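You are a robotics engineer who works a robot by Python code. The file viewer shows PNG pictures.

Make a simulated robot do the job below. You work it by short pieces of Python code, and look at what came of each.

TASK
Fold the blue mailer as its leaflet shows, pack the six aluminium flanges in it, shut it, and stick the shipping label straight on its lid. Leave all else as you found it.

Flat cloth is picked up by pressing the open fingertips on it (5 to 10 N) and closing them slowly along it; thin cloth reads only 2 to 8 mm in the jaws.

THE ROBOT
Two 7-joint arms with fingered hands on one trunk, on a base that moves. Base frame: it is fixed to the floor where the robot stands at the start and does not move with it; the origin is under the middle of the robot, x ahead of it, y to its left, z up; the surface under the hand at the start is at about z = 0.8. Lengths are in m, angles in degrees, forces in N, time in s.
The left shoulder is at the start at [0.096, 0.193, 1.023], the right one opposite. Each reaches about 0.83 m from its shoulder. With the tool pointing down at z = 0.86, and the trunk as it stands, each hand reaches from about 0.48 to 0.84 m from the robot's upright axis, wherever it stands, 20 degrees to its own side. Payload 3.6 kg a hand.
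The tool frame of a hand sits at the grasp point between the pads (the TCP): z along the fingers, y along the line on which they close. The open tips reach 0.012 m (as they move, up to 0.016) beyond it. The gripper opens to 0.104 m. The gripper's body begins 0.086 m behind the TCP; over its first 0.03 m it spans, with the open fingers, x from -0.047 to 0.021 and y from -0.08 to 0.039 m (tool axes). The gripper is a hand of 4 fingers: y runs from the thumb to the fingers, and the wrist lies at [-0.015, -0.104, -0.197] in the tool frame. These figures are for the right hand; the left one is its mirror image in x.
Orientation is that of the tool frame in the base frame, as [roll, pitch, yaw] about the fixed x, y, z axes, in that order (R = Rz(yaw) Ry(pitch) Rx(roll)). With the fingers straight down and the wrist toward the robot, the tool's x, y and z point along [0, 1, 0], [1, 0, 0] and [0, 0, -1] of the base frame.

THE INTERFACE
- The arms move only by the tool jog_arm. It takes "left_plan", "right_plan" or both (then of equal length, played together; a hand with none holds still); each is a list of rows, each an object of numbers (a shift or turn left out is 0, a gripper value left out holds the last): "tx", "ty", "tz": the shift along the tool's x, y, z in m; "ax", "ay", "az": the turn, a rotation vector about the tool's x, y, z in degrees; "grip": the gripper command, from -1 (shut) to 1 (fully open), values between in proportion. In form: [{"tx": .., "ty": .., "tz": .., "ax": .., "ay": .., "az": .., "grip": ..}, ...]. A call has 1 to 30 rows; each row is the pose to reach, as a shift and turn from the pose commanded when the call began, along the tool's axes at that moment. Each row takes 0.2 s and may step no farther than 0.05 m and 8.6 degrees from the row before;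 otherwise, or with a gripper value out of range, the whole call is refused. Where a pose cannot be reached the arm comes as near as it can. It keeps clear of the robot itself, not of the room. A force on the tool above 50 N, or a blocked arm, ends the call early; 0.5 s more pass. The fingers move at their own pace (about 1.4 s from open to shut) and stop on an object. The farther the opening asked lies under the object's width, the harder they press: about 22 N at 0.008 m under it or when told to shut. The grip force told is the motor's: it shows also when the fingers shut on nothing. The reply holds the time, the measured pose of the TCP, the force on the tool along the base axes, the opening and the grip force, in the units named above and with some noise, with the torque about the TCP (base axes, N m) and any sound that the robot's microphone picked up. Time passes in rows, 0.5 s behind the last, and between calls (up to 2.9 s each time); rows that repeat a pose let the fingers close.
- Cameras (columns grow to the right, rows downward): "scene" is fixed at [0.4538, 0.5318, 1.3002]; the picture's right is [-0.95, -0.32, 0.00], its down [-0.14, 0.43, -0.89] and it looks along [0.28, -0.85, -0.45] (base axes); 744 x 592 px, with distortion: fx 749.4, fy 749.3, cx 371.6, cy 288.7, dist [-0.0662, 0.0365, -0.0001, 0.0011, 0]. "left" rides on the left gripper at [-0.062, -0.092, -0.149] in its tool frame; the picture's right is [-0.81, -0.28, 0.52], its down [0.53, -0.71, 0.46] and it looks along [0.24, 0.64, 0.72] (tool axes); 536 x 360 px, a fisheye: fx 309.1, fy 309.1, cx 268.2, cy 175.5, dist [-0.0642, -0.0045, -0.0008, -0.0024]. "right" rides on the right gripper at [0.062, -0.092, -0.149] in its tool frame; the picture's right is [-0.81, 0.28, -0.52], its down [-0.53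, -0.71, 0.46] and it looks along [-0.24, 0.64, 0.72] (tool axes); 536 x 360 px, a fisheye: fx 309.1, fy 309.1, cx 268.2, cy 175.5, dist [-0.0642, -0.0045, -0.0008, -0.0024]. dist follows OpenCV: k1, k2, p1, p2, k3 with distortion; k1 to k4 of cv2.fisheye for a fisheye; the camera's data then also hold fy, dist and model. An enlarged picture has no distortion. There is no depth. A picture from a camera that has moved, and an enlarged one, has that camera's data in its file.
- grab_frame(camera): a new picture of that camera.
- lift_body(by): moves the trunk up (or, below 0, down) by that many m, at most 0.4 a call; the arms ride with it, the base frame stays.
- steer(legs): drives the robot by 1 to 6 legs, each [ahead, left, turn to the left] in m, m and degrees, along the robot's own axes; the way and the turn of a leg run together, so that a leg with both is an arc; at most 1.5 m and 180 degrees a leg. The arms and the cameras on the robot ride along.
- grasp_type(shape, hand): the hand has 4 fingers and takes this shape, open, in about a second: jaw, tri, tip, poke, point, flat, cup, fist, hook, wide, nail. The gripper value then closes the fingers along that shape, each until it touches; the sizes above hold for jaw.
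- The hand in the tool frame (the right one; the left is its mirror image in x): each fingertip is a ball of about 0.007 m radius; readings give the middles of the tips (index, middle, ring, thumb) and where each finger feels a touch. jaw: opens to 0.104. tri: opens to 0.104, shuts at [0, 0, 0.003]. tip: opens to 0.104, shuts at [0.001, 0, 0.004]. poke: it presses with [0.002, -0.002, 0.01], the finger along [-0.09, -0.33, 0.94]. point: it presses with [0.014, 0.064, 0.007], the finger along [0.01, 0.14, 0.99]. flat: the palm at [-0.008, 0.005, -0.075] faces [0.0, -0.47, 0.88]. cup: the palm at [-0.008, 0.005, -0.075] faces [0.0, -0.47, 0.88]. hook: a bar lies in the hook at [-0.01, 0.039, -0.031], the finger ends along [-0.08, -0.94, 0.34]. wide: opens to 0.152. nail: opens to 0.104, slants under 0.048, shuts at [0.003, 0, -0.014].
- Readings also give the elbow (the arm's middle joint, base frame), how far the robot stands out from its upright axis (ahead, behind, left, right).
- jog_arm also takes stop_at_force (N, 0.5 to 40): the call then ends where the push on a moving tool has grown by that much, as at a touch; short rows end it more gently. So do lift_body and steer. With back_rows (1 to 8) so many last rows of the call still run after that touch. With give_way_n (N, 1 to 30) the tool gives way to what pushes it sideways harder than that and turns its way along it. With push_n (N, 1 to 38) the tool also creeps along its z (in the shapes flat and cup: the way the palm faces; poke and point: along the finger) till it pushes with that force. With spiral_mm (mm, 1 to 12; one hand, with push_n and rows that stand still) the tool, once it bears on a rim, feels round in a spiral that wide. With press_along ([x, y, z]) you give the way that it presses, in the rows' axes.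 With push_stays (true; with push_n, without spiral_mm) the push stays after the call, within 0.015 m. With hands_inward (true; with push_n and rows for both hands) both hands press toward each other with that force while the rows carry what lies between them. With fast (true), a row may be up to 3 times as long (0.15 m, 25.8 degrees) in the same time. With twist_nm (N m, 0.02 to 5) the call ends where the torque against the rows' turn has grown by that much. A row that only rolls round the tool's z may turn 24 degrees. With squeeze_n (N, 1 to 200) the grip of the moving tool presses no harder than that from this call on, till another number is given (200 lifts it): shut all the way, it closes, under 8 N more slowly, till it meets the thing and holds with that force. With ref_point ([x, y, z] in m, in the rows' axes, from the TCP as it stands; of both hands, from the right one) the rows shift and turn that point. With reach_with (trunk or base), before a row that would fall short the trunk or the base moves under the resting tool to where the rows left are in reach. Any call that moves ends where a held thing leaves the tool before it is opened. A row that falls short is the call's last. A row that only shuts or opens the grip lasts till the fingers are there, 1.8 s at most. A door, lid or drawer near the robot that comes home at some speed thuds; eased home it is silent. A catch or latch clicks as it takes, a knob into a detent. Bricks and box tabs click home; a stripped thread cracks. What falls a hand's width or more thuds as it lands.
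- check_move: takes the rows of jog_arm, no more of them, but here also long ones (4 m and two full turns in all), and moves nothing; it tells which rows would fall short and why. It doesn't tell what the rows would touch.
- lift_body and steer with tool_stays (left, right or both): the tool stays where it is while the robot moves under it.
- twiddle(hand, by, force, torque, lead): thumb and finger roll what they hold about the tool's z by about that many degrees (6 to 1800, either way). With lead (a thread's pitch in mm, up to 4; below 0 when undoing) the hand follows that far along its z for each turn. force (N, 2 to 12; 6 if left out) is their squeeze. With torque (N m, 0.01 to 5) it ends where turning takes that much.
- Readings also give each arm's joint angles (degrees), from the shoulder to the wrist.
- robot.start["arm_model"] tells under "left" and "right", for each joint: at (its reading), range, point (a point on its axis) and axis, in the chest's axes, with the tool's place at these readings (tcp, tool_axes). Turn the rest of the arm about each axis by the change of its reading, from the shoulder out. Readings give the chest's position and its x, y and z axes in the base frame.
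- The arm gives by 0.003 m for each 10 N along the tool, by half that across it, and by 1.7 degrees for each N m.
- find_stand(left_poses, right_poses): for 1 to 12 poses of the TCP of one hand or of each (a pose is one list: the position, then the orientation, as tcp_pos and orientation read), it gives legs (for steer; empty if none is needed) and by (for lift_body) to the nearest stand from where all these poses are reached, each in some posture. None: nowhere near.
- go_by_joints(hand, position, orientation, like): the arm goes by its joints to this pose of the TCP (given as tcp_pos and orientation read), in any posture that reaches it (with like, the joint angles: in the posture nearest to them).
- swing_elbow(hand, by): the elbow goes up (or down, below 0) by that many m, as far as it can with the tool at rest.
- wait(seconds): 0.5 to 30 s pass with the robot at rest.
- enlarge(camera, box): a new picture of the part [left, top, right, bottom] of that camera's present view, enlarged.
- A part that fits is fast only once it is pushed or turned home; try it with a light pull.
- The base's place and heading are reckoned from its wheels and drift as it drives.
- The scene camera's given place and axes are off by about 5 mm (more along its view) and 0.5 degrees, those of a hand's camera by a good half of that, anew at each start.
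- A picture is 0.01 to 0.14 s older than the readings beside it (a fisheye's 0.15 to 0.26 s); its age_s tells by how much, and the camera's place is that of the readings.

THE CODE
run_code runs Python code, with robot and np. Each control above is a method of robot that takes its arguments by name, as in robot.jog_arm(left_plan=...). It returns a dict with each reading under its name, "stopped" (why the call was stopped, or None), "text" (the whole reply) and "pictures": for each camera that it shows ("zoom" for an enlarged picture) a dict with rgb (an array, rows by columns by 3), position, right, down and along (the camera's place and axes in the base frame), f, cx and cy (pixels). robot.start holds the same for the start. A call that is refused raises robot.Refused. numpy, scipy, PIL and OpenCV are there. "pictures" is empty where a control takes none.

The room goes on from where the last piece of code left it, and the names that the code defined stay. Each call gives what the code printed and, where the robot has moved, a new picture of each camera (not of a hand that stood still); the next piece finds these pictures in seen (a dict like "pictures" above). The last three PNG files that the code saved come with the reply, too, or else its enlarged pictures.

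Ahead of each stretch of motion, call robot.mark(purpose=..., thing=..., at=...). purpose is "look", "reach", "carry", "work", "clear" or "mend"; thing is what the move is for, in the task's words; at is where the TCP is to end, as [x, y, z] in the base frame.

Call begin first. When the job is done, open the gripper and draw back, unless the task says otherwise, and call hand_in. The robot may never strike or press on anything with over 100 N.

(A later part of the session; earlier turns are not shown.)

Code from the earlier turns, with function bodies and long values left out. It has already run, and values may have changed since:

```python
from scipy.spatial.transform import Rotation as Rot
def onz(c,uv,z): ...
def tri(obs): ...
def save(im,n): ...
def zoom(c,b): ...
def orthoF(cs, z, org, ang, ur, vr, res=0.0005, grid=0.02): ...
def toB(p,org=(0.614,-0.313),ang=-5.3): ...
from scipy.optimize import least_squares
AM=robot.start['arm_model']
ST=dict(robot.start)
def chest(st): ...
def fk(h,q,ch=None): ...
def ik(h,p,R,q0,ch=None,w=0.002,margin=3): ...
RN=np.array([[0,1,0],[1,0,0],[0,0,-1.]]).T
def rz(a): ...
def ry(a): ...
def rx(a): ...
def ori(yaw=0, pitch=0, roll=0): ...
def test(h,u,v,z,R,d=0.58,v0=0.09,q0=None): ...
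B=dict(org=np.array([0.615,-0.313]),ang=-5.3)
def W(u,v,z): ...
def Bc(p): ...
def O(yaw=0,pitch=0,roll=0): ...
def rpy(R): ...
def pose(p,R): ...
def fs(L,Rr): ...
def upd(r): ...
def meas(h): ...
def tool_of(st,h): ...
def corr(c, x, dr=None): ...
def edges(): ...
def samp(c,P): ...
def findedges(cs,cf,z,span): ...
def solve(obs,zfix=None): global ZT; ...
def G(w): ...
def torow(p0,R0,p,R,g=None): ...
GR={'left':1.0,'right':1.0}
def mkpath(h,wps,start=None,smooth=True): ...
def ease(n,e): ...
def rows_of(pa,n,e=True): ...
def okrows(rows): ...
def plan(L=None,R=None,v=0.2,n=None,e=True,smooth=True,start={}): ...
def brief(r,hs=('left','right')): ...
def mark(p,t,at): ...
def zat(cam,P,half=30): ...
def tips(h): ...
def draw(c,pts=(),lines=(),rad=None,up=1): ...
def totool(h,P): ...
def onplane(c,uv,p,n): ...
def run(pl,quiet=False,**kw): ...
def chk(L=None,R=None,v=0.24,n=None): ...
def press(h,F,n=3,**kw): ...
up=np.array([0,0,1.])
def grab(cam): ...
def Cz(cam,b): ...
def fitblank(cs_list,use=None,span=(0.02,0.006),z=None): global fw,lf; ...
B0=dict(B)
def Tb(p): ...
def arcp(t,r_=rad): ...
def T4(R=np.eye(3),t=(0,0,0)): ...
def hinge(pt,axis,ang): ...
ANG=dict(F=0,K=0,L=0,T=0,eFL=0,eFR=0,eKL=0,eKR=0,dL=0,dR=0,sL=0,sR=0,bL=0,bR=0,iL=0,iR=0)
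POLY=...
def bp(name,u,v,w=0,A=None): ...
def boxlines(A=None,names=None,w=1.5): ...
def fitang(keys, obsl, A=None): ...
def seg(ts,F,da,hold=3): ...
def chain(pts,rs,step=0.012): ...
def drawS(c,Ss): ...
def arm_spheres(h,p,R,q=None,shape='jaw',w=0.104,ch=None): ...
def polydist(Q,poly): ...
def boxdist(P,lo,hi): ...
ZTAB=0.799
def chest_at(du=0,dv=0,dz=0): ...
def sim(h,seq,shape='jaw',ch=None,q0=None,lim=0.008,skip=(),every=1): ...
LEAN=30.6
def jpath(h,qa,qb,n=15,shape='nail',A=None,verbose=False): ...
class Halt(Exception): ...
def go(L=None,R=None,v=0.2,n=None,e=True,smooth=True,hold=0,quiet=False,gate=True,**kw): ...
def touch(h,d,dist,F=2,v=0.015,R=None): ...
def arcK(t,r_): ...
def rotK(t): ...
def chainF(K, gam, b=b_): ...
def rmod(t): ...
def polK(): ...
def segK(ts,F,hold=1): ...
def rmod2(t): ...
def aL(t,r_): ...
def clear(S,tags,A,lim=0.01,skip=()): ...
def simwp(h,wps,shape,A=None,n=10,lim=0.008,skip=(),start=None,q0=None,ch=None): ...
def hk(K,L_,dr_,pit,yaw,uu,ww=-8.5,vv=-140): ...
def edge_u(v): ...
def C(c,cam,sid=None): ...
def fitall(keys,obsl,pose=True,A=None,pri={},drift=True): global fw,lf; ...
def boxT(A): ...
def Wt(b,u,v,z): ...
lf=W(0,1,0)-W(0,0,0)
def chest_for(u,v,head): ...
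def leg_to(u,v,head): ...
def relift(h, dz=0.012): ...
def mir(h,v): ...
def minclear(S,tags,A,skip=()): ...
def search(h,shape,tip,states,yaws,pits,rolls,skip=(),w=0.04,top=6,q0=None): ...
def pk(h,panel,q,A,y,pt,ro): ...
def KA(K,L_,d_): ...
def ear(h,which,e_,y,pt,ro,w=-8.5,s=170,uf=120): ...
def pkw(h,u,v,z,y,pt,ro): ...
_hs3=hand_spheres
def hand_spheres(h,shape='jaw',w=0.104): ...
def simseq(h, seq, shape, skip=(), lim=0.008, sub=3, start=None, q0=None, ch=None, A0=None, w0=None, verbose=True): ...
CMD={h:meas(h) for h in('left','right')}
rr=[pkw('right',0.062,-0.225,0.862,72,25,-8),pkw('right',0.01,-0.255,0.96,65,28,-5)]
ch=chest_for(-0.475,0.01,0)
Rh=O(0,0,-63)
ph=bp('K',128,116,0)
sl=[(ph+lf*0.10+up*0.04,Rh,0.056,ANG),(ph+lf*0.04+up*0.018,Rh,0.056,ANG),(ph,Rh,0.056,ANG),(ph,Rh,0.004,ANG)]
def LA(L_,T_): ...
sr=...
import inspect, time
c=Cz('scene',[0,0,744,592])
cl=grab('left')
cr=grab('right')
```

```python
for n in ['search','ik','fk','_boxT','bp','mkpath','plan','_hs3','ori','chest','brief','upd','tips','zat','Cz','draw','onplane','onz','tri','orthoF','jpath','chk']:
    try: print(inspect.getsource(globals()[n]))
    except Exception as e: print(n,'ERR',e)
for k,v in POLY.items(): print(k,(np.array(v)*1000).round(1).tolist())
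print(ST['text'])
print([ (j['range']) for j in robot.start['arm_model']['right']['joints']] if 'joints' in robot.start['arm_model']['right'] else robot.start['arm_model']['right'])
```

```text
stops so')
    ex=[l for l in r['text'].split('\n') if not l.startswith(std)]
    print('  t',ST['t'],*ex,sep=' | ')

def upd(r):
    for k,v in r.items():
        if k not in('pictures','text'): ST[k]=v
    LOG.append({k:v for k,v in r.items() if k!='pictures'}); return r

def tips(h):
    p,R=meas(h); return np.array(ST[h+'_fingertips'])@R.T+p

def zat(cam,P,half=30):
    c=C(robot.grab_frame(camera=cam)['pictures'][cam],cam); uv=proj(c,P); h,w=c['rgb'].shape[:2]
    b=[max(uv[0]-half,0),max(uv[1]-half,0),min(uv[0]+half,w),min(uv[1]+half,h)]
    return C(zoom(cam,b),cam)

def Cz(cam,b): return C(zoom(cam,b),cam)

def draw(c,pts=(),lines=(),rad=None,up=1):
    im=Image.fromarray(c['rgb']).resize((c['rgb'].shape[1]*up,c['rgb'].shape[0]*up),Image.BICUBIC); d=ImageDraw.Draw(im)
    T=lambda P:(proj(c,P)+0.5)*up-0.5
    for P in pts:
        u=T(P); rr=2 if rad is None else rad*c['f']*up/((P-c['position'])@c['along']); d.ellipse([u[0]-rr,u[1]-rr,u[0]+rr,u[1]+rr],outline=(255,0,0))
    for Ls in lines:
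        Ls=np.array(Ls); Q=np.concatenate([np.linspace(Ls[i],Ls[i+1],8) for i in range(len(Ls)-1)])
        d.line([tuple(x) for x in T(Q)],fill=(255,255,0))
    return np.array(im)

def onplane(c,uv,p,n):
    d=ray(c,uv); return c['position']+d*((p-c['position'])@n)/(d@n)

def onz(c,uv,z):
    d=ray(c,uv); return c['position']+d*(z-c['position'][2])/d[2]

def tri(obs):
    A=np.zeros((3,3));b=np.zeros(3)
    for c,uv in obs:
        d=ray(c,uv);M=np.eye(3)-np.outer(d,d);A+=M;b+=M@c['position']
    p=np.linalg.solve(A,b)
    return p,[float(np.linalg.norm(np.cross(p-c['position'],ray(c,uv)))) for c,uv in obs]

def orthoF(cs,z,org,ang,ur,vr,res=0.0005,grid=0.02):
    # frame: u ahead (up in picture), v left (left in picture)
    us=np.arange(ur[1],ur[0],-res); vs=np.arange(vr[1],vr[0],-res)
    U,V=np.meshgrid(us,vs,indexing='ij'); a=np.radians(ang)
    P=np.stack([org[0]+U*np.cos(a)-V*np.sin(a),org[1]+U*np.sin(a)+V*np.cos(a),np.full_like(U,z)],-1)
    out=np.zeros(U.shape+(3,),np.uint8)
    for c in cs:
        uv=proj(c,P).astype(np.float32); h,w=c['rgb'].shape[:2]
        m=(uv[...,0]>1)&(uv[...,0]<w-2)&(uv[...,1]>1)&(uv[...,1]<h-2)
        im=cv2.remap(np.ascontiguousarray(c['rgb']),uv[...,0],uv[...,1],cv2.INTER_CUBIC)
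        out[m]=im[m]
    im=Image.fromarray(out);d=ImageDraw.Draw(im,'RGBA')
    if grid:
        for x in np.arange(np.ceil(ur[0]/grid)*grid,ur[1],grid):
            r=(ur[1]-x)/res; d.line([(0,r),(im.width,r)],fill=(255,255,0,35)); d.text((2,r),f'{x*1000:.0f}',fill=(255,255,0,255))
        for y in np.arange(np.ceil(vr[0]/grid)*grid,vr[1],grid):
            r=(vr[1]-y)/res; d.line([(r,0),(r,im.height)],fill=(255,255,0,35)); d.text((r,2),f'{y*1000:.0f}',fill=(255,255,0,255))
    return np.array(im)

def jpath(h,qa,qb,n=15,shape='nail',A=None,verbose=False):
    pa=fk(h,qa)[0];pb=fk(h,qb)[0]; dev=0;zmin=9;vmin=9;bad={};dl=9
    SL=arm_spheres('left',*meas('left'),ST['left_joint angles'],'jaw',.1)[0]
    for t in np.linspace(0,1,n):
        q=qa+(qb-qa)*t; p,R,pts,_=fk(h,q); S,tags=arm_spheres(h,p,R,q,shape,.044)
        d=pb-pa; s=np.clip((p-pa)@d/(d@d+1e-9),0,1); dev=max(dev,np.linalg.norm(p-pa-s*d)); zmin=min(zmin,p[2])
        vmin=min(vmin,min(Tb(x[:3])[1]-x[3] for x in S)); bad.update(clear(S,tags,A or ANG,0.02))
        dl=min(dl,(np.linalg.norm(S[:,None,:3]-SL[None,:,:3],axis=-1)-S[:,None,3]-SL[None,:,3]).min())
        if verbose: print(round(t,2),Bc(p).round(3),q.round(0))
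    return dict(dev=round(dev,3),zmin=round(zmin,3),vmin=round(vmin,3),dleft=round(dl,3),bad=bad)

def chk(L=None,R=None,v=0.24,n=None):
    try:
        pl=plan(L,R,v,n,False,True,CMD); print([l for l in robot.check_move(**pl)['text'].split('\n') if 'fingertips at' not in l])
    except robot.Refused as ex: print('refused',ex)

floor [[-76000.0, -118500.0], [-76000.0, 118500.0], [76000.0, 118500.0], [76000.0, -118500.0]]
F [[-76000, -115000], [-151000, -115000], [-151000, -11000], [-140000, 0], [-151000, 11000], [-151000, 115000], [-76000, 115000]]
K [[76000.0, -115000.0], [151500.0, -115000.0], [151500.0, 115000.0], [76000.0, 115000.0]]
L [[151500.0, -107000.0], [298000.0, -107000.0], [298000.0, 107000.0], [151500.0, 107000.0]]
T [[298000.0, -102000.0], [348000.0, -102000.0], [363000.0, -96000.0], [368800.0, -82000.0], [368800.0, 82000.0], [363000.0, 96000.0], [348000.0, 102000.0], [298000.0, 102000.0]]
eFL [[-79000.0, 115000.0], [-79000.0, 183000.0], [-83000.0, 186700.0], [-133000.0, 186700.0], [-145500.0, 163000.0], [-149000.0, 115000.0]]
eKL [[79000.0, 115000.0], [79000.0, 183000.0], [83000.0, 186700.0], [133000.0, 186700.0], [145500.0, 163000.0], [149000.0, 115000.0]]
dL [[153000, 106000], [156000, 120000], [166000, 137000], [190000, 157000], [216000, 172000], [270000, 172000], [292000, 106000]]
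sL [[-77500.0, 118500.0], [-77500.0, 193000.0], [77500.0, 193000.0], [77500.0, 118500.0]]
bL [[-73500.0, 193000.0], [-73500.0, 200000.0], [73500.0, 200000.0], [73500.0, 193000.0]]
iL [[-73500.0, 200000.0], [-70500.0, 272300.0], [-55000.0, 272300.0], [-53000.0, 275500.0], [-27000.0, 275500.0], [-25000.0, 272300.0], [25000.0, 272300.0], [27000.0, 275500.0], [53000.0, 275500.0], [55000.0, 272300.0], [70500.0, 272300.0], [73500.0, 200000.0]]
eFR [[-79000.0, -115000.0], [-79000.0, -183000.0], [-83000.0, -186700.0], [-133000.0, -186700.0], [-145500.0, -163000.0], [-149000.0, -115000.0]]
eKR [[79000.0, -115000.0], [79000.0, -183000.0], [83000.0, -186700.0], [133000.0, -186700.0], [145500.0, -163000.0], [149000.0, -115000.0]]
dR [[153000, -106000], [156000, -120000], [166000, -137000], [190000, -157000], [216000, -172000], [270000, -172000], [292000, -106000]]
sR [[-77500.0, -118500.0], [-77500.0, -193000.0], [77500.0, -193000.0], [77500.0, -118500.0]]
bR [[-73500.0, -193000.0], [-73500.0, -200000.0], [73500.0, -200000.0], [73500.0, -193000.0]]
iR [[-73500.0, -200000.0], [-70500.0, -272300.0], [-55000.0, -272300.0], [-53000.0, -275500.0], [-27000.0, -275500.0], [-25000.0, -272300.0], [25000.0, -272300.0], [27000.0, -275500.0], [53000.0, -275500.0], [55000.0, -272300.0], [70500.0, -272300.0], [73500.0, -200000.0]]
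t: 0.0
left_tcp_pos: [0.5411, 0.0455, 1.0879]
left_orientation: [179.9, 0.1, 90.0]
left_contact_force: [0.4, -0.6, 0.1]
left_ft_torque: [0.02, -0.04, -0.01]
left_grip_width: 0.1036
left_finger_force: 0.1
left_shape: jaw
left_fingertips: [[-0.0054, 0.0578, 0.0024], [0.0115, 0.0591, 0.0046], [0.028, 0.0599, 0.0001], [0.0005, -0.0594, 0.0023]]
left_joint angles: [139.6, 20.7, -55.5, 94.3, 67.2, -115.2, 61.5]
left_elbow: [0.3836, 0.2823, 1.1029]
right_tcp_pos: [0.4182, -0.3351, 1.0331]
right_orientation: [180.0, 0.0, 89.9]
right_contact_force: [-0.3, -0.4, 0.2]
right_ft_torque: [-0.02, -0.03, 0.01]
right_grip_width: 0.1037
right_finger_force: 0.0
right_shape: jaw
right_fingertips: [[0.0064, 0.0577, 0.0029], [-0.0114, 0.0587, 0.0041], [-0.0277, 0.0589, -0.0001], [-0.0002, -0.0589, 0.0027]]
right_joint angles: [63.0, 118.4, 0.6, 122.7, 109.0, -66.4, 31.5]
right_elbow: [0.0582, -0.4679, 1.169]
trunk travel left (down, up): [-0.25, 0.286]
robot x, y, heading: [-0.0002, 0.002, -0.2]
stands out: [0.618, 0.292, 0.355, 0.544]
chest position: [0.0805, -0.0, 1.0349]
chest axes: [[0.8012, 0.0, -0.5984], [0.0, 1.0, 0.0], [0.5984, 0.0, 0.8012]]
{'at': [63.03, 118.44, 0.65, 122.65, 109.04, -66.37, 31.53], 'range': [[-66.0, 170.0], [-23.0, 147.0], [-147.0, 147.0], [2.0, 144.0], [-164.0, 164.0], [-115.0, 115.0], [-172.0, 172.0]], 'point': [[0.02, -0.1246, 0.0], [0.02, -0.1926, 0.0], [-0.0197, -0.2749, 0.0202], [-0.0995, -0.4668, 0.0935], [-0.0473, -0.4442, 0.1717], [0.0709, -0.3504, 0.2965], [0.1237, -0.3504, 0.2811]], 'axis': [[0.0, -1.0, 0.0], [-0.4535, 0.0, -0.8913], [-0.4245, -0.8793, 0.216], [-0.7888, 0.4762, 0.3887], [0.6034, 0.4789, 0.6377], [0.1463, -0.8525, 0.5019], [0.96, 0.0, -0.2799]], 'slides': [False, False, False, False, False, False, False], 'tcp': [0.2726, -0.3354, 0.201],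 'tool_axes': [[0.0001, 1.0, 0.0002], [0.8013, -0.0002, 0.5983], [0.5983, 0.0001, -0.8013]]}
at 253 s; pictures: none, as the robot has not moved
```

```python
S,t=hand_spheres('right','jaw',0.104); 
for a,b in zip(S,t): print(b,(a*1000).round(0).astype(int).tolist(),end='; ')
```

```text
index [6, 59, 3, 7]; index [6, 60, -6, 8]; index [6, 61, -15, 8]; index [6, 61, -15, 8]; index [7, 61, -26, 8]; index [7, 60, -37, 9]; index [7, 60, -37, 9]; index [7, 55, -44, 9]; index [7, 50, -51, 10]; index [8, 44, -57, 10]; index [8, 39, -64, 10]; index [8, 33, -71, 11]; index [8, 28, -78, 11]; middle [-11, 59, 4, 7]; middle [-11, 60, -5, 8]; middle [-11, 61, -14, 8]; middle [-11, 61, -14, 8]; middle [-11, 61, -25, 8]; middle [-11, 60, -36, 9]; middle [-11, 60, -36, 9]; middle [-11, 55, -43, 9]; middle [-11, 50, -50, 10]; middle [-11, 44, -57, 10]; middle [-11, 39, -64, 10]; middle [-11, 33, -71, 11]; middle [-11, 28, -78, 11]; ring [-28, 59, 0, 7]; ring [-28, 60, -9, 8]; ring [-28, 61, -18, 8]; ring [-28, 61, -18, 8]; ring [-30, 61, -29, 8]; ring [-31, 60, -40, 9]; ring [-31, 60, -40, 9]; ring [-32, 55, -46, 9]; ring [-32, 50, -53, 10]; ring [-32, 44, -59, 10]; ring [-33, 39, -65, 10]; ring [-34, 33, -72, 11]; ring [-34, 28, -78, 11]; thumb [0, -59, 2, 7]; thumb [0, -58, -7, 8]; thumb [0, -57, -15, 8]; thumb [0, -56, -24, 9]; thumb [0, -56, -24, 9]; thumb [0, -54, -33, 10]; thumb [0, -52, -42, 10]; thumb [0, -50, -51, 11]; thumb [0, -49, -60, 12]; thumb [0, -49, -60, 12]; thumb [0, -47, -68, 14]; thumb [0, -46, -76, 15]; thumb [0, -45, -84, 17]; thumb [0, -43, -92, 18]; thumb [0, -42, -100, 20]; palm [7, 22, -86, 15]; palm [7, 10, -95, 16]; palm [7, -3, -103, 16]; palm [7, -15, -112, 17]; palm [7, -15, -112, 17]; palm [4, -32, -124, 19]; palm [1, -50, -135, 20]; palm [-12, 22, -86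, 15]; palm [-12, 10, -95, 16]; palm [-12, -3, -103, 16]; palm [-12, -15, -112, 17]; palm [-12, -15, -112, 17]; palm [-12, -32, -124, 19]; palm [-12, -50, -135, 20]; palm [-31, 22, -86, 15]; palm [-31, 10, -95, 16]; palm [-31, -3, -103, 16]; palm [-31, -15, -112, 17]; palm [-31, -15, -112, 17]; palm [-28, -32, -124, 19]; palm [-26, -50, -135, 20]; wrist [-15, -62, -141, 34]; wrist [-15, -85, -172, 36]; cam [62, -92, -149, 20]; cam [64, -100, -160, 20];
at 253 s; pictures: none, as the robot has not moved
```

```python
ANG['eKR']=54
from scipy.optimize import minimize
def sphclear(S1,S2): return (np.linalg.norm(S1[:,None,:3]-S2[None,:,:3],axis=-1)-S1[:,None,3]-S2[None,:,3]).min()
TH=lambda w:np.array([0,-(w/2+0.0075),0.0025])   # thumb ball centre, jaw
IX=lambda w:np.array([0.006,(w/2+0.007),0.0035])
def tp(h,P,R,tip,w,A): return (P-R@mir(h,tip),R,w,A)
Rh=O(0,0,-63); ph=bp('K',128,116,0)
for nm,ch in(('here',None),('back',chest_for(-0.475,0.01,0))):
    print(nm)
    sl=[(W(0.0,0.22,0.85),O(-60,0,-10),0.056,ANG),(W(0.05,0.235,0.875),O(-15,0,-45),0.056,ANG),(ph+lf*0.085+up*0.02,Rh,0.056,ANG),(ph,Rh,0.056,ANG)]
    ql,_,_=simseq('left',sl,'jaw',ch=ch,w0=0.056,start=(CMD['left'][0]+up*0.012,CMD['left'][1]))
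    for L_ in(34,0,-30,-58):
        A=dict(ANG,L=L_); P=bp('T',350,50,8.5,A); best=[]
        for y in(0,20,40,60):
            for pt in(0,20,40,60):
                for ro in(-20,0,20,40):
                    p,R,w,_=tp('right',P,O(y,pt,ro),TH(0.104),0.104,A)
                    S,tags=arm_spheres('right',p,R,None,'jaw',w)
                    c=clear(S[1:],tags[1:],A,0.02); 
                    th=[i for i,t in enumerate(tags) if t=='thumb'][:2]; k=[i for i in range(len(tags)) if i not in th]
                    c=clear(S[k],[tags[i] for i in k],A,0.02); m=min(c.values()) if c else 20
                    if m<2: continue
                    q,e,ea=ik('right',p,R,np.array([50,70,-15,100,110,-50,-20.]),ch)
                    rg=np.array(AM['right']['range']); mg=np.minimum(q-rg[:,0],rg[:,1]-q).min()
                    if e<0.001: best.append((round(mg),y,pt,ro,m,q.round(0).astype(int).tolist()))
        best.sort(reverse=True); print(L_,Bc(P).round(3),len(best)); [print('   ',b) for b in best[:5]]
```

```text
here
left ikerr 0.0000 [71, 58, -64, 106, 103, -15, 28] {}
34 [-0.012  0.05   1.049] 4
    (3, 20, 60, -20, 7, [59, -6, -61, 141, -59, -91, 18])
    (3, 20, 40, -20, 2, [151, 10, -102, 136, 42, -112, 107])
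    (3, 0, 60, 0, 6, [59, -6, -61, 141, -61, -94, 27])
    (3, 0, 60, -20, 6, [73, -9, -69, 127, -73, -112, 23])
0 [0.102 0.05  1.074] 39
    (40, 60, 20, 0, 3, [104, 22, -44, 101, 67, -75, 11])
    (31, 60, 20, -20, 8, [103, 18, -47, 112, 44, -84, 14])
    (30, 60, 40, 0, 5, [89, 26, -34, 114, 60, -60, 9])
    (30, 40, 40, 20, 3, [84, 25, -30, 114, 56, -60, 23])
    (30, 40, 20, 0, 4, [103, 19, -44, 107, 47, -85, 31])
-30 [0.199 0.05  1.039] 59
    (48, 60, 60, 0, 11, [80, 25, -32, 96, 82, -30, -27])
    (47, 40, 60, 20, 10, [77, 24, -29, 96, 77, -29, -15])
    (46, 60, 40, 0, 12, [93, 23, -38, 90, 71, -49, -11])
    (46, 40, 40, 20, 10, [90, 23, -35, 89, 68, -48, 4])
    (44, 40, 40, 40, 4, [92, 21, -34, 72, 101, -50, -18])
-58 [0.262 0.05  0.967] 53
    (42, 20, 40, 40, 11, [85, 19, -35, 69, 83, -32, -11])
    (41, 60, 40, 0, 14, [92, 18, -40, 69, 84, -43, -35])
    (41, 40, 40, 20, 13, [91, 18, -38, 67, 83, -39, -22])
    (39, 20, 20, 40, 10, [96, 16, -40, 56, 78, -46, 6])
    (38, 60, 60, 0, 12, [79, 15, -26, 73, 102, -36, -62])
back
left ikerr 0.0000 [71, 55, -60, 97, 107, -18, 25] {}
34 [-0.012  0.05   1.049] 12
    (11, 40, 40, -20, 2, [82, 8, -47, 133, 2, -93, 24])
    (11, 20, 60, -20, 7, [62, -4, -53, 133, -46, -82, 23])
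    (11, 0, 60, 0, 6, [63, -4, -53, 133, -48, -85, 32])
    (7, 0, 60, -20, 6, [80, -5, -67, 120, -58, -108, 34])
    (5, 60, 60, -20, 5, [56, 6, -26, 139, 22, -56, -3])
0 [0.102 0.05  1.074] 39
    (43, 60, 40, 0, 5, [96, 20, -39, 95, 70, -53, -5])
    (43, 40, 40, 20, 3, [92, 20, -36, 95, 66, -52, 10])
    (42, 60, 60, 0, 7, [82, 22, -32, 102, 75, -35, -17])
    (42, 40, 60, 20, 6, [79, 20, -29, 102, 69, -35, -6])
    (41, 20, 40, 40, 3, [84, 18, -29, 98, 59, -49, 23])
-30 [0.199 0.05  1.039] 47
    (37, 20, 40, 40, 8, [94, 14, -37, 67, 81, -37, -4])
    (36, 60, 60, 0, 11, [88, 13, -31, 72, 99, -37, -51])
    (36, 40, 60, 20, 10, [87, 13, -31, 72, 98, -33, -42])
    (36, 40, 40, 20, 10, [100, 13, -40, 63, 84, -44, -18])
    (36, 20, 60, 40, 9, [84, 13, -29, 73, 99, -28, -37])
-58 [0.262 0.05  0.967] 32
    (37, 0, 60, 40, 11, [87, 14, -49, 63, 82, 4, -16])
    (31, 40, 60, 0, 13, [85, 8, -35, 63, 85, -15, -48])
    (30, 60, 40, -20, 16, [96, 7, -44, 58, 65, -31, -36])
    (30, 20, 60, 20, 13, [84, 7, -33, 63, 80, -12, -37])
    (29, 60, 60, -20, 13, [83, 6, -31, 63, 93, -20, -69])
at 253 s; pictures: none, as the robot has not moved
```

```python
import functools
@functools.lru_cache(None)
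def HS(h,shape,w):
    S,t=hand_spheres(h,shape,w); return S,list(t)
def spheres_q(h,q,shape,w,ch):
    p,R,pts,ax=fk(h,q,ch); S,tags=HS(h,shape,round(w,4)); S=S.copy(); S[:,:3]=S[:,:3]@R.T+p
    wr,el,sh=pts[5],pts[3],pts[1]; d=(pts[4]-wr)/np.linalg.norm(pts[4]-wr)
    E=np.array([[*(wr-ax[5]*.018),.042],[*(wr+ax[5]*.018),.042],[*(wr+d*.115),.064],[*(wr+d*.2),.045],[*(el-ax[3]*.018),.06],[*(el+ax[3]*.018),.06]])
    return p,R,np.vstack([S,E]),tags+['drum','drum','fore','fore','elbow','elbow']
def dists(S,T,names):
    D=[polydist((S[:,:3]-T[n][:3,3])@T[n][:3,:3],POLY[n])-S[:,3]-0.0015 for n in names]
    P=(S[:,:3]-np.r_[B0['org'],0])@rz(B0['ang'])
    D.append(boxdist(P,[-.187,-.53,.76],[.65,.6,ZTAB])-S[:,3]); D.append(P[:,1]+0.505-S[:,3]); D.append(boxdist(P,[.195,.195,.79],[.33,.32,.868])-S[:,3])
    D.append(boxdist((P-[.38,0,.8])@ry(LEAN),[0,-.29,0],[.006,.125,.30])-S[:,3])
    return np.array(D)
def ypr(R):
    e=Rot.from_matrix(rz(-B['ang'])@R@RN.T).as_euler('ZYX',degrees=True); return np.array([e[0],-e[1],e[2]])
def opt(h,wps,shape,qs=None,q0=None,ch=None,lim=0.007,other=None,jm=18,ws=0.03,wr=0.06,it=25,verbose=True,first=1.0):
    # wps: dicts P,tip,w,A, free (radius round the tip that may touch), R0,wR
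    ch=ch or chest(ST); rg=np.array(AM[h]['range']); q0=np.array(ST[h+'_joint angles'] if q0 is None else q0,float); N=len(wps)
    Ts=[boxT(x.get('A',ANG)) for x in wps]; names=list(POLY); Rs0=fk(h,q0,ch)[1]
    def one(k,q):
        x=wps[k]; p,R,S,tags=spheres_q(h,q,shape,x.get('w',.104),ch); tip=p+R@mir(h,x.get('tip',np.zeros(3)))
        D=dists(S,Ts[k],names); dt=np.linalg.norm(S[:,:3]-tip,axis=1)
        L=np.minimum(lim,np.maximum(dt-0.004,0)*x.get('cone',0.3)-0.001)[None,:]*np.ones((len(D),1))
        for sk in x.get('skip',()):
            tg,pn=sk if isinstance(sk,tuple) else (sk,None); m=np.array([t==tg for t in tags])
            if pn is None: L[:,m]=-1
            else: L[(names+['table']).index(pn),m]=-1
        pen=np.maximum(L-D,0).max(0)*1000
        r=[(tip-x['P'])*1000*np.array(x.get('wp',2.)),pen,np.maximum(jm-np.minimum(q-rg[:,0],rg[:,1]-q),0)*0.25,[max(q[1]-80,0)*0.2,max(15-q[0],0)*0.2]]
        if other is not None: r.append(np.maximum(0.025-(np.linalg.norm(S[:,None,:3]-other[None,:,:3],axis=-1)-S[:,None,3]-other[None,:,3]).min(1),0)*500)
        if 'R0' in x: r.append(np.degrees(Rot.from_matrix(x['R0'].T@R).as_rotvec())*x.get('wR',0.05))
        return np.concatenate(r),R
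    def link(Q,Rl):
        Qa=np.vstack([q0,Q]); Ra=[Rs0]+Rl; k=np.r_[first,np.ones(N-1)][:,None]
        dR=np.degrees(Rot.from_matrix(np.array([Ra[i+1]@Ra[i].T for i in range(N)])).as_rotvec())
        return np.r_[(np.diff(Qa,axis=0)*ws*k).ravel(),(dR*wr*k).ravel()]
    def f(x):
        Q=x.reshape(N,7); o=[one(k,Q[k]) for k in range(N)]; return np.concatenate([a for a,_ in o]+[link(Q,[b for _,b in o])])
    def jac(x):
        Q=x.reshape(N,7); o=[one(k,Q[k]) for k in range(N)]; Rl=[b for _,b in o]; l0=link(Q,Rl); off=np.r_[0,np.cumsum([len(a) for a,_ in o])]; J=np.zeros((off[-1]+len(l0),N*7))
        for k in range(N):
            for j in range(7):
                Q2=Q.copy(); Q2[k,j]+=0.02; a,R=one(k,Q2[k]); J[off[k]:off[k+1],k*7+j]=(a-o[k][0])/0.02; J[off[-1]:,k*7+j]=(link(Q2,Rl[:k]+[R]+Rl[k+1:])-l0)/0.02
        return J
    if qs is None:
        qs=[]; q=q0
        for x in wps:
            R=x.get('R0',x.get('Ri',Rs0)); q,_,_=ik(h,x['P']-R@mir(h,x.get('tip',np.zeros(3))),R,q,ch,margin=8); qs.append(q)
    s=least_squares(f,np.array(qs).ravel(),jac=jac,x_scale=10,max_nfev=it); Q=s.x.reshape(N,7); seq=[]
    for k,x in enumerate(wps):
        r,R=one(k,Q[k]); p=fk(h,Q[k],ch)[0]; n=len(spheres_q(h,Q[k],shape,x.get('w',.104),ch)[2])
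        if np.all(np.array(x.get('wp',2.))>=1): p=x['P']-R@mir(h,x.get('tip',np.zeros(3)))
        seq.append((p,R,x.get('w',.104),x.get('A',ANG)))
        if verbose: print(k,(Bc(p)*1000).round(0),ypr(R).round(0),Q[k].round(0).astype(int).tolist(),'err %.1f pen %.1f'%(np.linalg.norm(r[:3])/2,r[3:3+n].max()))
    if verbose: print('cost %.1f'%s.cost)
    return seq,Q
t0=time.time()
SLp=spheres_q('left',ql,'jaw',0.003,chest_for(-0.475,0.01,0))[2]
for u_ in(-0.475,-0.52):
  ch=chest_for(u_,0.01,0)
  for tipn,tipv,R0 in(('thumb',TH(0.104),O(50,45,-10)),('index',IX(0.104),O(50,60,0))):
    wps=[dict(P=bp('T',350,40,8.5,dict(ANG,L=L_)),tip=tipv,A=dict(ANG,L=L_),Ri=R0) for L_ in(36,15,-10,-35,-58)]
    print(u_,tipn); sq,Q=opt('right',wps,'jaw',q0=[50,50,-25,120,70,-55,-20],ch=ch,other=SLp,first=0.3,it=15)
print(time.time()-t0)
```

```text
-0.475 thumb
0 [ -12.   95. 1068.] [ 83.  20. -41.] [88, 16, -45, 133, 36, -82, -7] err 0.2 pen 0.6
1 [  62.   87. 1106.] [ 74.  33. -36.] [85, 14, -37, 122, 34, -71, -6] err 0.1 pen 0.0
2 [ 153.   81. 1107.] [ 66.  39. -28.] [87, 11, -32, 103, 37, -59, -11] err 0.0 pen 0.0
3 [ 233.   78. 1070.] [ 60.  41. -23.] [89, 7, -31, 81, 43, -46, -21] err 0.0 pen 0.0
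4 [ 285.   76. 1008.] [ 56.  42. -20.] [89, 3, -30, 62, 51, -35, -34] err 0.0 pen 0.0
cost 4.0
-0.475 index
0 [ -14.  -18. 1035.] [ 91.  16. -33.] [83, 43, -34, 131, 74, -67, -26] err 2.4 pen 5.7
1 [  48.  -18. 1061.] [ 88.  17. -62.] [70, 33, -30, 136, 38, -62, -34] err 1.3 pen 9.4
2 [ 131.  -19. 1066.] [ 83.   8. -40.] [97, 29, -41, 104, 62, -72, -36] err 1.0 pen 9.9
3 [ 222.  -15. 1008.] [100.  27. -57.] [79, 18, -23, 80, 84, -49, -91] err 0.3 pen 14.6
4 [262. -13. 940.] [ 87.  32. -33.] [88, 10, -21, 52, 85, -57, -90] err 0.2 pen 16.8
cost 765.0
-0.52 thumb
0 [  -7.   85. 1083.] [ 74.  38. -36.] [78, 17, -37, 129, 30, -67, -4] err 0.1 pen 0.3
1 [  65.   81. 1112.] [ 68.  41. -30.] [84, 13, -33, 113, 35, -62, -7] err 0.0 pen 0.0
2 [ 154.   79. 1109.] [ 63.  42. -25.] [90, 8, -30, 90, 42, -53, -17] err 0.0 pen 0.0
3 [ 233.   77. 1070.] [ 60.  42. -22.] [94, 3, -28, 65, 52, -42, -35] err 0.0 pen 0.0
4 [ 285.   76. 1009.] [ 56.  43. -22.] [97, -4, -23, 40, 62, -30, -57] err 0.1 pen 0.0
cost 2.5
-0.52 index
0 [ -17.  -18. 1032.] [ 88.  20. -36.] [80, 41, -34, 126, 68, -62, -29] err 2.8 pen 6.7
1 [  49.  -18. 1056.] [ 89.  21. -57.] [74, 33, -30, 123, 48, -55, -39] err 2.6 pen 8.7
2 [ 129.  -18. 1058.] [ 80.  15. -36.] [98, 28, -42, 93, 67, -62, -39] err 1.5 pen 9.3
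3 [ 219.  -14. 1004.] [ 96.  31. -55.] [84, 14, -23, 67, 88, -47, -97] err 0.4 pen 14.5
4 [261. -13. 940.] [ 85.  33. -36.] [100, 4, -17, 23, 91, -55, -109] err 0.2 pen 16.8
cost 785.4
17.634795665740967
at 253 s; pictures: none, as the robot has not moved
```

```python
t0=time.time()
for nm,ch in(('here',chest(ST)),('back',chest_for(-0.475,0.01,0))):
    print(nm)
    qr0=np.array(ST['right_joint angles'])
    SLp=spheres_q('left',ik('left',ph,Rh,ql,ch)[0],'jaw',0.003,ch)[2]
    wps=[dict(P=W(0.02,-0.26,0.98),wp=0.05,Ri=O(70,25,-10)),dict(P=W(0.0,-0.17,1.10),wp=0.05,Ri=O(75,22,-20)),dict(P=W(-0.02,-0.03,1.13),wp=0.05,Ri=O(80,20,-30))]
    wps+=[dict(P=bp('T',356,50,35,dict(ANG,L=34)),tip=TH(.104),Ri=O(83,20,-40))]
    wps+=[dict(P=bp('T',350,50,8.5,dict(ANG,L=L_)),tip=TH(.104),A=dict(ANG,L=L_),Ri=R0) for L_,R0 in((34,O(83,20,-40)),(15,O(74,33,-36)),(-10,O(66,39,-28)),(-35,O(60,41,-23)),(-58,O(56,42,-20)))]
    sq,Q=opt('right',wps,'jaw',ch=ch,other=SLp,it=15,lim=0.012,jm=14)
print(time.time()-t0)
```

```text
here
0 [  23. -257.  982.] [ 71.  25. -11.] [14, 62, 36, 120, 113, -68, -52] err 0.1 pen 0.0
1 [   5. -175. 1099.] [ 71.  25. -15.] [19, 81, 40, 132, 115, -54, -27] err 0.2 pen 0.0
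2 [  -8.  -66. 1142.] [67. 33. -7.] [11, 103, 44, 138, 114, -26, -4] err 1.0 pen 0.0
3 [ -15.   98. 1070.] [65. 25.  8.] [-33, 135, 77, 131, 72, -25, 48] err 0.8 pen 0.0
4 [  41.   77. 1050.] [28. -1. 39.] [-38, 136, 77, 116, 97, -35, 65] err 6.3 pen 6.0
5 [  62.   96. 1108.] [ 74.  36. -23.] [-34, 137, 77, 130, 32, -34, 63] err 1.1 pen 0.0
6 [ 145.   96. 1105.] [ 77.  36. -31.] [-37, 140, 75, 116, 25, -26, 60] err 1.0 pen 0.0
7 [ 222.   96. 1065.] [ 77.  36. -32.] [-44, 145, 73, 99, 15, -16, 63] err 1.1 pen 0.0
8 [ 276.   95. 1004.] [ 71.  36. -31.] [-50, 152, 68, 86, -9, -15, 87] err 0.6 pen 0.0
cost 987.3
back
0 [  22. -257.  980.] [ 70.  21. -16.] [52, 74, -10, 109, 113, -55, -56] err 0.1 pen 0.0
1 [   1. -169. 1099.] [ 77.  23. -22.] [77, 64, -14, 120, 103, -66, -33] err 0.0 pen 0.0
2 [ -19.  -30. 1129.] [ 85.  25. -28.] [92, 43, -27, 129, 83, -69, -14] err 0.0 pen 0.0
3 [ -40.  103. 1069.] [ 90.  24. -31.] [92, 25, -46, 130, 57, -68, -5] err 0.1 pen 0.0
4 [ -13.  104. 1074.] [ 90.  23. -41.] [94, 25, -51, 131, 46, -67, -5] err 0.1 pen 0.2
5 [  53.  103. 1098.] [ 86.  25. -43.] [98, 23, -51, 119, 44, -62, -7] err 0.1 pen 0.0
6 [ 143.  102. 1096.] [ 81.  26. -44.] [100, 19, -52, 102, 42, -53, -13] err 0.0 pen 0.0
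7 [ 223.  101. 1057.] [ 77.  27. -45.] [99, 14, -54, 83, 40, -41, -19] err 0.0 pen 0.0
8 [275. 101. 995.] [ 74.  27. -46.] [97, 9, -56, 66, 39, -29, -24] err 0.1 pen 0.0
cost 4.3
13.997538805007935
at 253 s; pictures: none, as the robot has not moved
```

```python
relift('left')
sl=[(CMD['left'][0]+up*0.022,CMD['left'][1],0.056,ANG),(W(0.03,0.245,0.88),O(-45,0,-28),0.056,ANG)]
rr=[pkw('right',0.062,-0.225,0.862,72,25,-8),pkw('right',0.065,-0.262,0.93,70,25,-10)]
ql1,wl,_=simseq('left',sl,'jaw',w0=0.056,skip=('iL','sL','bL'))
qr1,wr_,_=simseq('right',rr,'poke')
ch=chest_for(-0.476,-0.0115,5.2)
print(Bc(np.r_[ST['robot x, y, heading'][:2],0]))
SLp=spheres_q('left',ik('left',ph,Rh,ql,ch)[0],'jaw',0.003,ch)[2]
wps=[dict(P=W(0.0,-0.17,1.10),wp=0.05,Ri=O(75,22,-20)),dict(P=W(-0.02,-0.03,1.13),wp=0.05,Ri=O(80,20,-30))]
wps+=[dict(P=bp('T',356,50,35,dict(ANG,L=34)),tip=TH(.104),Ri=O(83,20,-40))]
wps+=[dict(P=bp('T',350,50,8.5,dict(ANG,L=L_)),tip=TH(.104),A=dict(ANG,L=L_),Ri=R0) for L_,R0 in((34,O(83,20,-40)),(15,O(74,33,-36)),(-10,O(66,39,-28)),(-35,O(60,41,-23)),(-58,O(56,42,-20)))]
sq,Q=opt('right',wps,'jaw',q0=qr1,ch=ch,other=SLp,it=15,lim=0.012,jm=14)
```

```text
left ikerr 0.0000 [81, 61, -51, 95, 111, -70, -20] {}
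right ikerr 0.0000 [9, 75, 22, 109, 126, -52, -70] {}
[-0.416  -0.0059  0.    ]
0 [  -5. -175. 1099.] [ 68.  39. -13.] [17, 81, 31, 127, 123, -36, -39] err 0.2 pen 0.0
1 [ -32.  -88. 1142.] [ 67.  47. -14.] [9, 94, 37, 140, 89, -12, 6] err 1.5 pen 0.0
2 [ -57.   96. 1075.] [110.  31. -31.] [-25, 137, 59, 126, 38, 6, 40] err 0.3 pen 0.0
3 [ -44.   96. 1068.] [123.  17. -50.] [-25, 138, 60, 128, 21, 2, 35] err 0.6 pen 0.3
4 [  28.   99. 1097.] [112.  25. -46.] [-27, 140, 62, 115, 19, 4, 48] err 0.3 pen 0.0
5 [ 121.  100. 1096.] [104.  26. -46.] [-34, 145, 64, 99, 17, 5, 50] err 0.2 pen 0.0
6 [ 207.  102. 1057.] [ 94.  27. -46.] [-43, 153, 68, 83, 3, 1, 62] err 0.2 pen 0.0
7 [ 271.   98. 1001.] [ 77.  34. -43.] [-53, 160, 67, 71, -29, -13, 99] err 0.3 pen 0.0
cost 898.8
at 253 s; pictures: none, as the robot has not moved
```

```python
sl=[(CMD['left'][0]+up*0.022,CMD['left'][1],0.056,ANG),(W(0.04,0.238,0.87),O(-30,0,-35),0.056,ANG),(ph+lf*0.105+up*0.025,Rh,0.056,ANG)]
rr=[pkw('right',0.065,-0.225,0.862,72,25,-8),pkw('right',0.075,-0.25,0.885,70,25,-8)]
ql1,wl,_=simseq('left',sl,'jaw',w0=0.056,skip=('iL','sL','bL'))
qr1,wr_,_=simseq('right',rr,'poke')
assert not wl and not wr_
mark('clear','blue mailer',sl[-1][0])
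go(L=[x[:2] for x in sl],R=[x[:2] for x in rr],v=0.2)
mark('reach','blue mailer',sl[-1][0])
r=upd(robot.steer(legs=[[-0.065,0,0]],tool_stays='both')); brief(r)
for h in('left','right'): CMD[h]=meas(h)
print(Bc(np.r_[ST['robot x, y, heading'][:2],0]))
```

```text
left ikerr 0.0000 [61, 65, -45, 98, 130, -31, 2] {}
right ikerr 0.0000 [23, 76, 1, 104, 130, -48, -76] {}
L uvz [ 81.8 218.2 868.5] ypr [ -0.4  -0.7 -62.9] F [-0.   0.3 -0.6] w 0.0569 gf 0.0 q [60, 64, -45, 98, 129, -32, 2] elb [-0.3   0.47  1.  ]
R uvz [  75.2 -259.2  888.6] ypr [70.  24.8 -8.2] F [0.1 0.4 0.6] w 0.0 gf 0.1 q [21, 78, 1, 104, 133, -46, -78] elb [-0.28 -0.49  1.06]
  t | 257.5 | left joints allow a turn about the tool's z of: [100.0, -160.0] | right joints allow a turn about the tool's z of: [30.0, -140.0]
L uvz [ 83.7 218.2 868.7] ypr [ -0.4  -0.7 -62.9] F [-0.9  0.5  0.2] w 0.0569 gf 0.0 q [71, 53, -48, 81, 126, -40, 2] elb [-0.3   0.44  0.98]
R uvz [  76.2 -259.6  888.4] ypr [70.  24.8 -8.2] F [-0.6 -0.5 -0.1] w 0.0 gf 0.0 q [53, 65, -19, 90, 119, -57, -71] elb [-0.28 -0.46  1.01]
  t | 259.6
[-0.4818 -0.0133  0.    ]
at 260 s; pictures: scene, right, left
```

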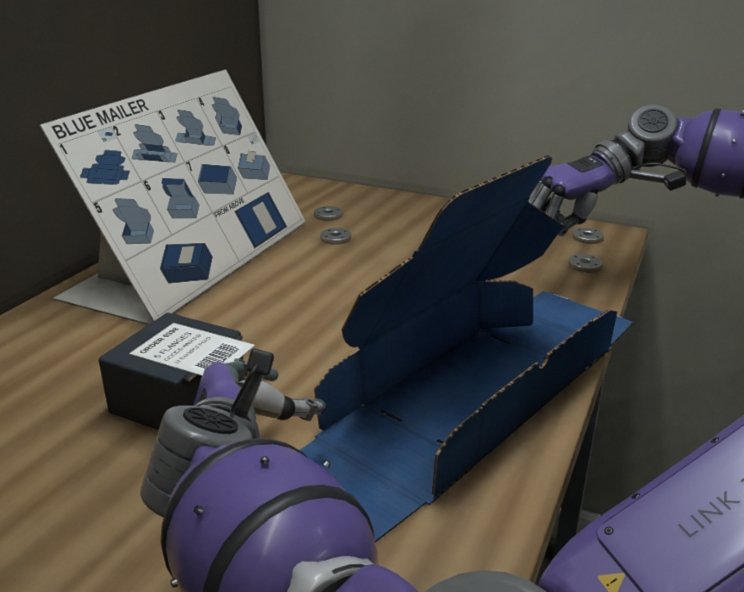

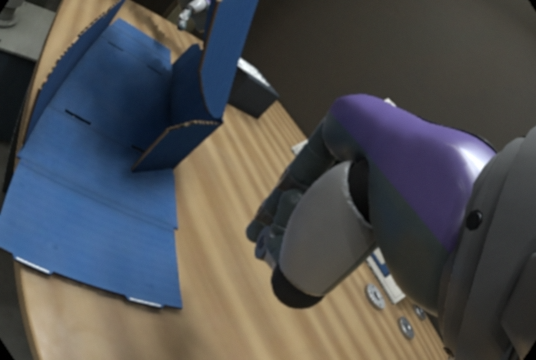

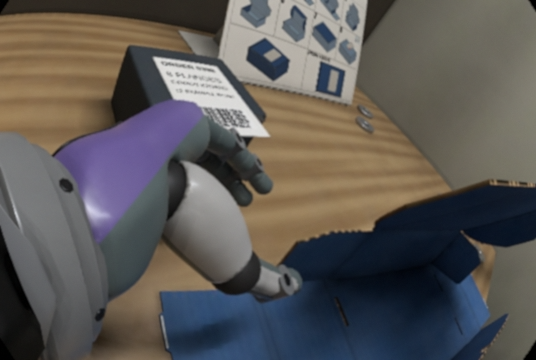

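```python
cs=Cz('scene',[280,130,660,560]); cl=grab('left'); cr=grab('right')
save(draw(cs,[],boxlines(ANG)),'a.png'); save(draw(cl,[],boxlines(ANG),up=2),'l.png'); save(draw(cr,[],boxlines(ANG),up=2),'r.png')
print(cs['rgb'].shape)
```

```text
(590, 744, 3)
at 260 s; pictures: a.png, l.png, r.png
```

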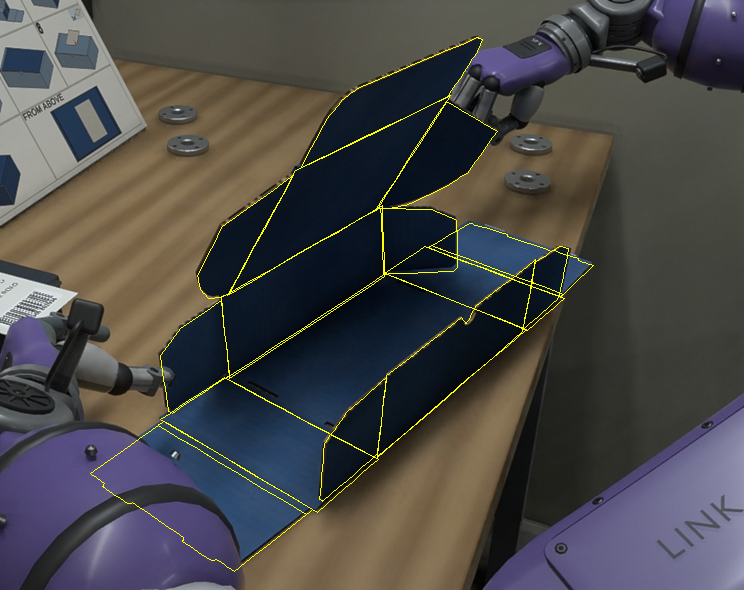

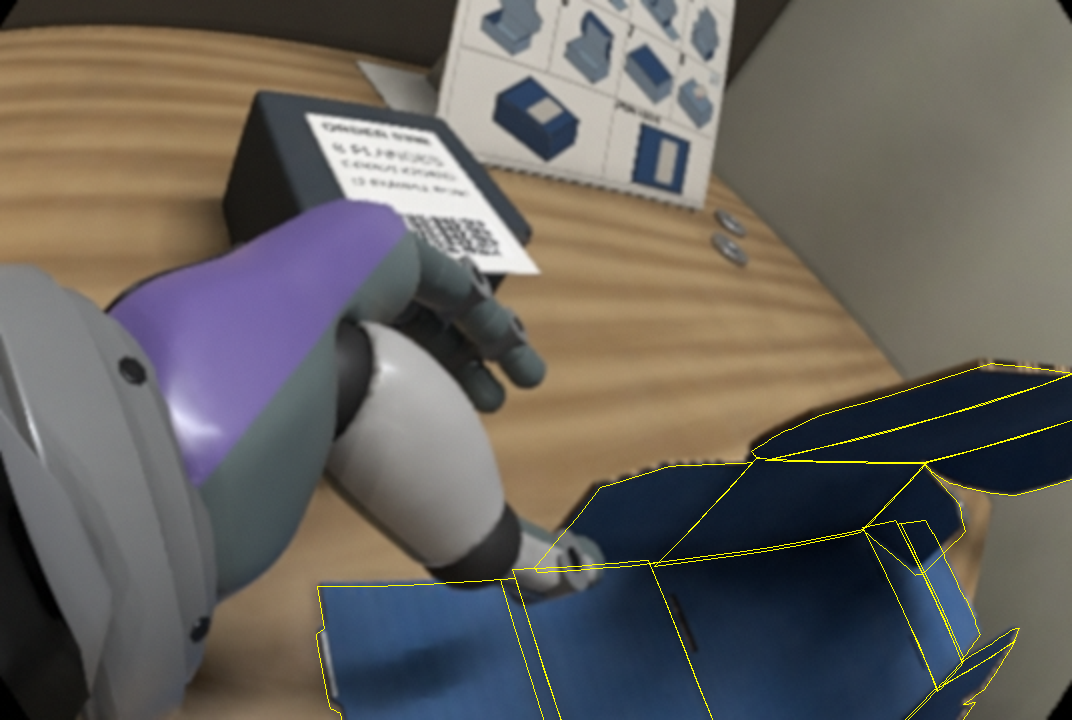

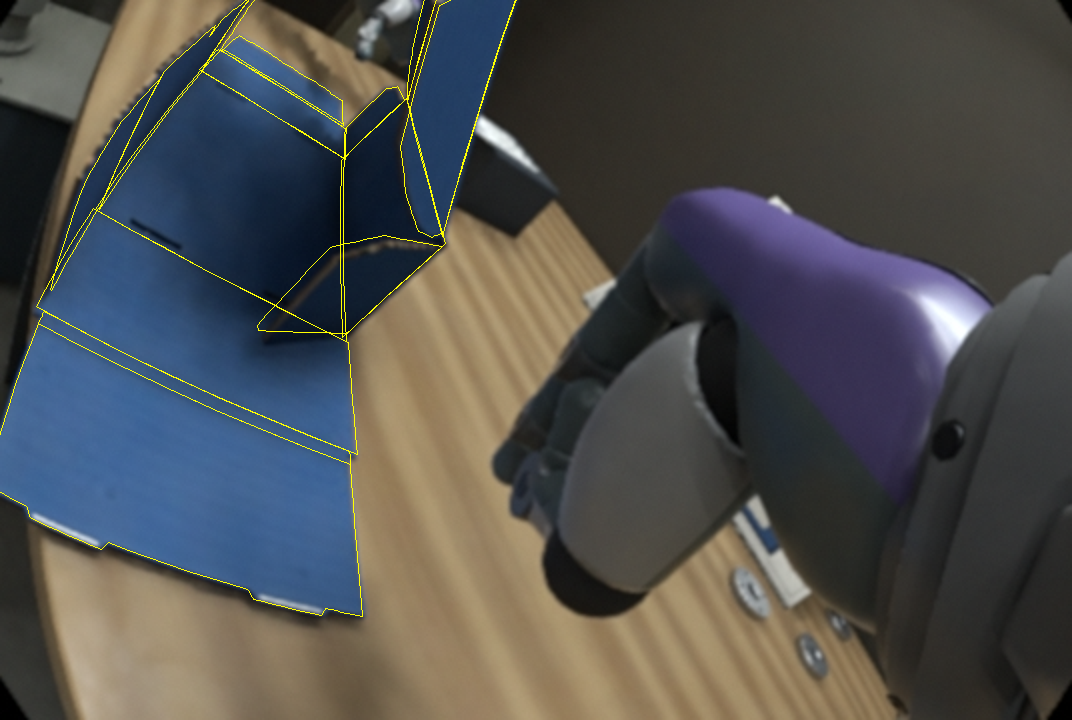

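```python
ANG['eKR']=48
for uf,v_,ro in((128,116,-63),(128,108,-63),(124,106,-63),(126,106,-67),(126,102,-67),(130,104,-70)):
    Rh=O(0,-4,ro); ph=bp('K',uf,v_,0)
    print(uf,v_,ro); ql,_,_=simseq('left',[(ph+lf*0.05+up*0.008,Rh,0.056,ANG),(ph,Rh,0.056,ANG),(ph,Rh,0.004,ANG)],'jaw',w0=0.056,lim=0.012,skip=('index/K',))
SLp=spheres_q('left',ql,'jaw',0.003,None)[2]
wps=[dict(P=W(0.05,-0.27,1.0),wp=0.05,Ri=O(75,22,-10)),dict(P=W(0.0,-0.17,1.11),wp=0.05,Ri=O(75,22,-20)),dict(P=W(-0.02,-0.03,1.13),wp=0.05,Ri=O(80,20,-30))]
wps+=[dict(P=bp('T',356,50,35,dict(ANG,L=34)),tip=TH(.104),Ri=O(83,20,-40))]
wps+=[dict(P=bp('T',350,50,8.5,dict(ANG,L=L_)),tip=TH(.104),A=dict(ANG,L=L_),Ri=R0) for L_,R0 in((34,O(83,20,-40)),(15,O(74,33,-36)),(-10,O(66,39,-28)),(-35,O(60,41,-23)),(-58,O(56,42,-20)))]
sq,Q=opt('right',wps,'jaw',other=SLp,it=15,lim=0.014,jm=14)
simseq('right',sq,'jaw',w0=0.104,lim=0.012)
```

```text
128 116 -63
left ikerr 0.0000 [77, 49, -62, 90, 110, -26, 24] {'index/K': (0, 3.0), 'middle/K': (1, 3.0), 'thumb/K': (0, 3.0), 'index/eKL': (1, 3.0), 'middle/eKL': (1, 3.0), 'ring/eKL': (2, 3.0), 'thumb/eKL': (0, 3.0), 'ring/K': (9, 3.0)}
128 108 -63
left ikerr 0.0000 [78, 48, -63, 91, 108, -25, 26] {'palm/eKL': (7, 2.0), 'index/K': (0, 3.0), 'middle/K': (1, 3.0), 'ring/K': (3, 3.0), 'thumb/K': (0, 3.0), 'index/eKL': (4, 3.0), 'middle/eKL': (3, 3.0), 'ring/eKL': (2, 3.0), 'thumb/eKL': (2, 3.0), 'index/L': (10, 3.0), 'thumb/dL': (11, 3.0)}
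124 106 -63
left ikerr 0.0000 [77, 48, -63, 91, 108, -24, 26] {'palm/eKL': (4, 2.0), 'index/K': (0, 3.0), 'middle/K': (1, 3.0), 'ring/K': (3, 3.0), 'thumb/K': (0, 3.0), 'middle/eKL': (4, 3.0), 'ring/eKL': (2, 3.0), 'thumb/eKL': (2, 3.0), 'index/eKL': (5, 3.0)}
126 106 -67
left ikerr 0.0000 [74, 47, -60, 89, 115, -25, 19] {'palm/eKL': (4, 2.0), 'index/K': (0, 3.0), 'middle/K': (1, 3.0), 'ring/K': (2, 3.0), 'thumb/K': (0, 3.0), 'middle/eKL': (4, 3.0), 'ring/eKL': (2, 3.0), 'thumb/eKL': (2, 3.0), 'index/L': (12, 3.0), 'index/eKL': (4, 3.0)}
126 102 -67
left ikerr 0.0000 [74, 47, -60, 89, 114, -24, 20] {'palm/eKL': (0, 2.0), 'index/K': (0, 3.0), 'middle/K': (1, 3.0), 'ring/K': (2, 3.0), 'thumb/K': (0, 3.0), 'ring/eKL': (2, 3.0), 'thumb/eKL': (3, 3.0), 'index/L': (12, 3.0), 'index/eKL': (6, 3.0), 'middle/eKL': (5, 3.0)}
130 104 -70
left ikerr 0.0000 [72, 46, -57, 88, 119, -26, 15] {'palm/eKL': (2, 2.0), 'index/K': (0, 3.0), 'middle/K': (1, 3.0), 'ring/K': (2, 3.0), 'thumb/K': (0, 3.0), 'ring/eKL': (2, 3.0), 'thumb/eKL': (2, 3.0), 'index/L': (9, 3.0), 'index/eKL': (5, 3.0), 'middle/eKL': (4, 3.0), 'index/dL': (10, 3.0), 'thumb/dL': (12, 3.0)}
0 [  52. -268. 1001.] [ 75.  19. -12.] [63, 72, -14, 99, 116, -69, -58] err 0.1 pen 0.0
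1 [   2. -169. 1110.] [ 83.  20. -19.] [81, 64, -14, 116, 108, -75, -35] err 0.1 pen 0.0
2 [ -19.  -30. 1129.] [ 91.  22. -26.] [94, 45, -26, 126, 88, -74, -18] err 0.0 pen 0.0
3 [ -46.  105. 1065.] [ 97.  20. -32.] [93, 27, -46, 130, 61, -70, -9] err 0.1 pen 0.0
4 [ -19.  106. 1069.] [ 96.  18. -42.] [96, 27, -51, 131, 50, -68, -8] err 0.1 pen 0.2
5 [  47.  105. 1093.] [ 91.  19. -45.] [100, 27, -52, 120, 47, -64, -10] err 0.1 pen 0.0
6 [ 138.  105. 1091.] [ 86.  21. -47.] [102, 24, -55, 104, 43, -54, -15] err 0.1 pen 0.0
7 [ 219.  104. 1052.] [ 81.  22. -49.] [101, 20, -58, 86, 39, -43, -19] err 0.0 pen 0.0
8 [271. 104. 990.] [ 79.  22. -50.] [99, 15, -60, 70, 36, -31, -23] err 0.0 pen 0.0
cost 4.0
right ikerr 0.0000 [97, 14, -58, 70, 36, -32, -25] {'thumb/T': (0, 5.0)}
at 260 s; pictures: none, as the robot has not moved
```

```python
Rh=O(0,-4,-63); ph=bp('K',128,109,0)
mark('mend','blue mailer',sq[3][0])
upd(robot.grasp_type(shape='jaw',hand='right')); GR['right']=1.0
go(L=[(ph+lf*0.05+up*0.008,Rh),(ph,Rh)],R=[x[:2] for x in sq[:4]],v=0.22)
r=run({'left_plan':[{'grip':-1}]},squeeze_n=22)
print(ST['left_touch'],ST['left_fingertips'])
cs=Cz('scene',[280,60,660,560]); cl=grab('left'); cr=grab('right')
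save(draw(cs,list(tips('right')),boxlines(ANG),rad=0.007),'a.png'); save(draw(cl,[],boxlines(ANG),up=2),'l.png'); save(draw(cr,[],boxlines(ANG),up=2),'r.png')
```

```text
L uvz [ 82.4 109.2 852.4] ypr [ -0.2  -4.  -62.9] F [-0.4  0.4 -0.5] w 0.0569 gf 0.0 q [78, 48, -63, 90, 108, -25, 25] elb [-0.27  0.42  0.99]
R uvz [ -46.1  104.8 1067.5] ypr [ 97.   20.3 -31.7] F [-0.1  0.2  0.5] w 0.1008 gf 0.0 q [98, 30, -51, 130, 62, -64, -6] elb [-0.11 -0.31  1.04]
  t | 264.3 | left joints allow a turn about the tool's z of: [80.0, -140.0] | right joints allow a turn about the tool's z of: [80.0, -200.0]
L uvz [ 82.4 109.3 852.4] ypr [ -0.   -3.9 -63.1] F [ 0.5  1.1 -0.2] w 0.0 gf 21.7 q [78, 48, -63, 90, 108, -25, 25] elb [-0.27  0.42  0.99]
  t | 267.2 | left_mean force: [0.13, 0.0, 0.05] | left_touch: [[-0.0071, 0.0, 0.0045], [0.0098, -0.0011, 0.0019], [0.0266, -0.0035, 0.0], [-0.0002, -0.0043, 0.0022]] | right_mean force: [-0.02, -0.22, 0.02] | left joints allow a turn about the tool's z of: [80.0, -140.0]
[[-0.0071, 0.0, 0.0045], [0.0098, -0.0011, 0.0019], [0.0266, -0.0035, 0.0], [-0.0002, -0.0043, 0.0022]] [[-0.0073, 0.0037, 0.0037], [0.0117, 0.0028, 0.0021], [0.0262, 0.0016, 0.0006], [-0.0012, -0.0085, 0.0042]]
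at 267 s; pictures: scene, right, left, a.png, l.png, r.png
```

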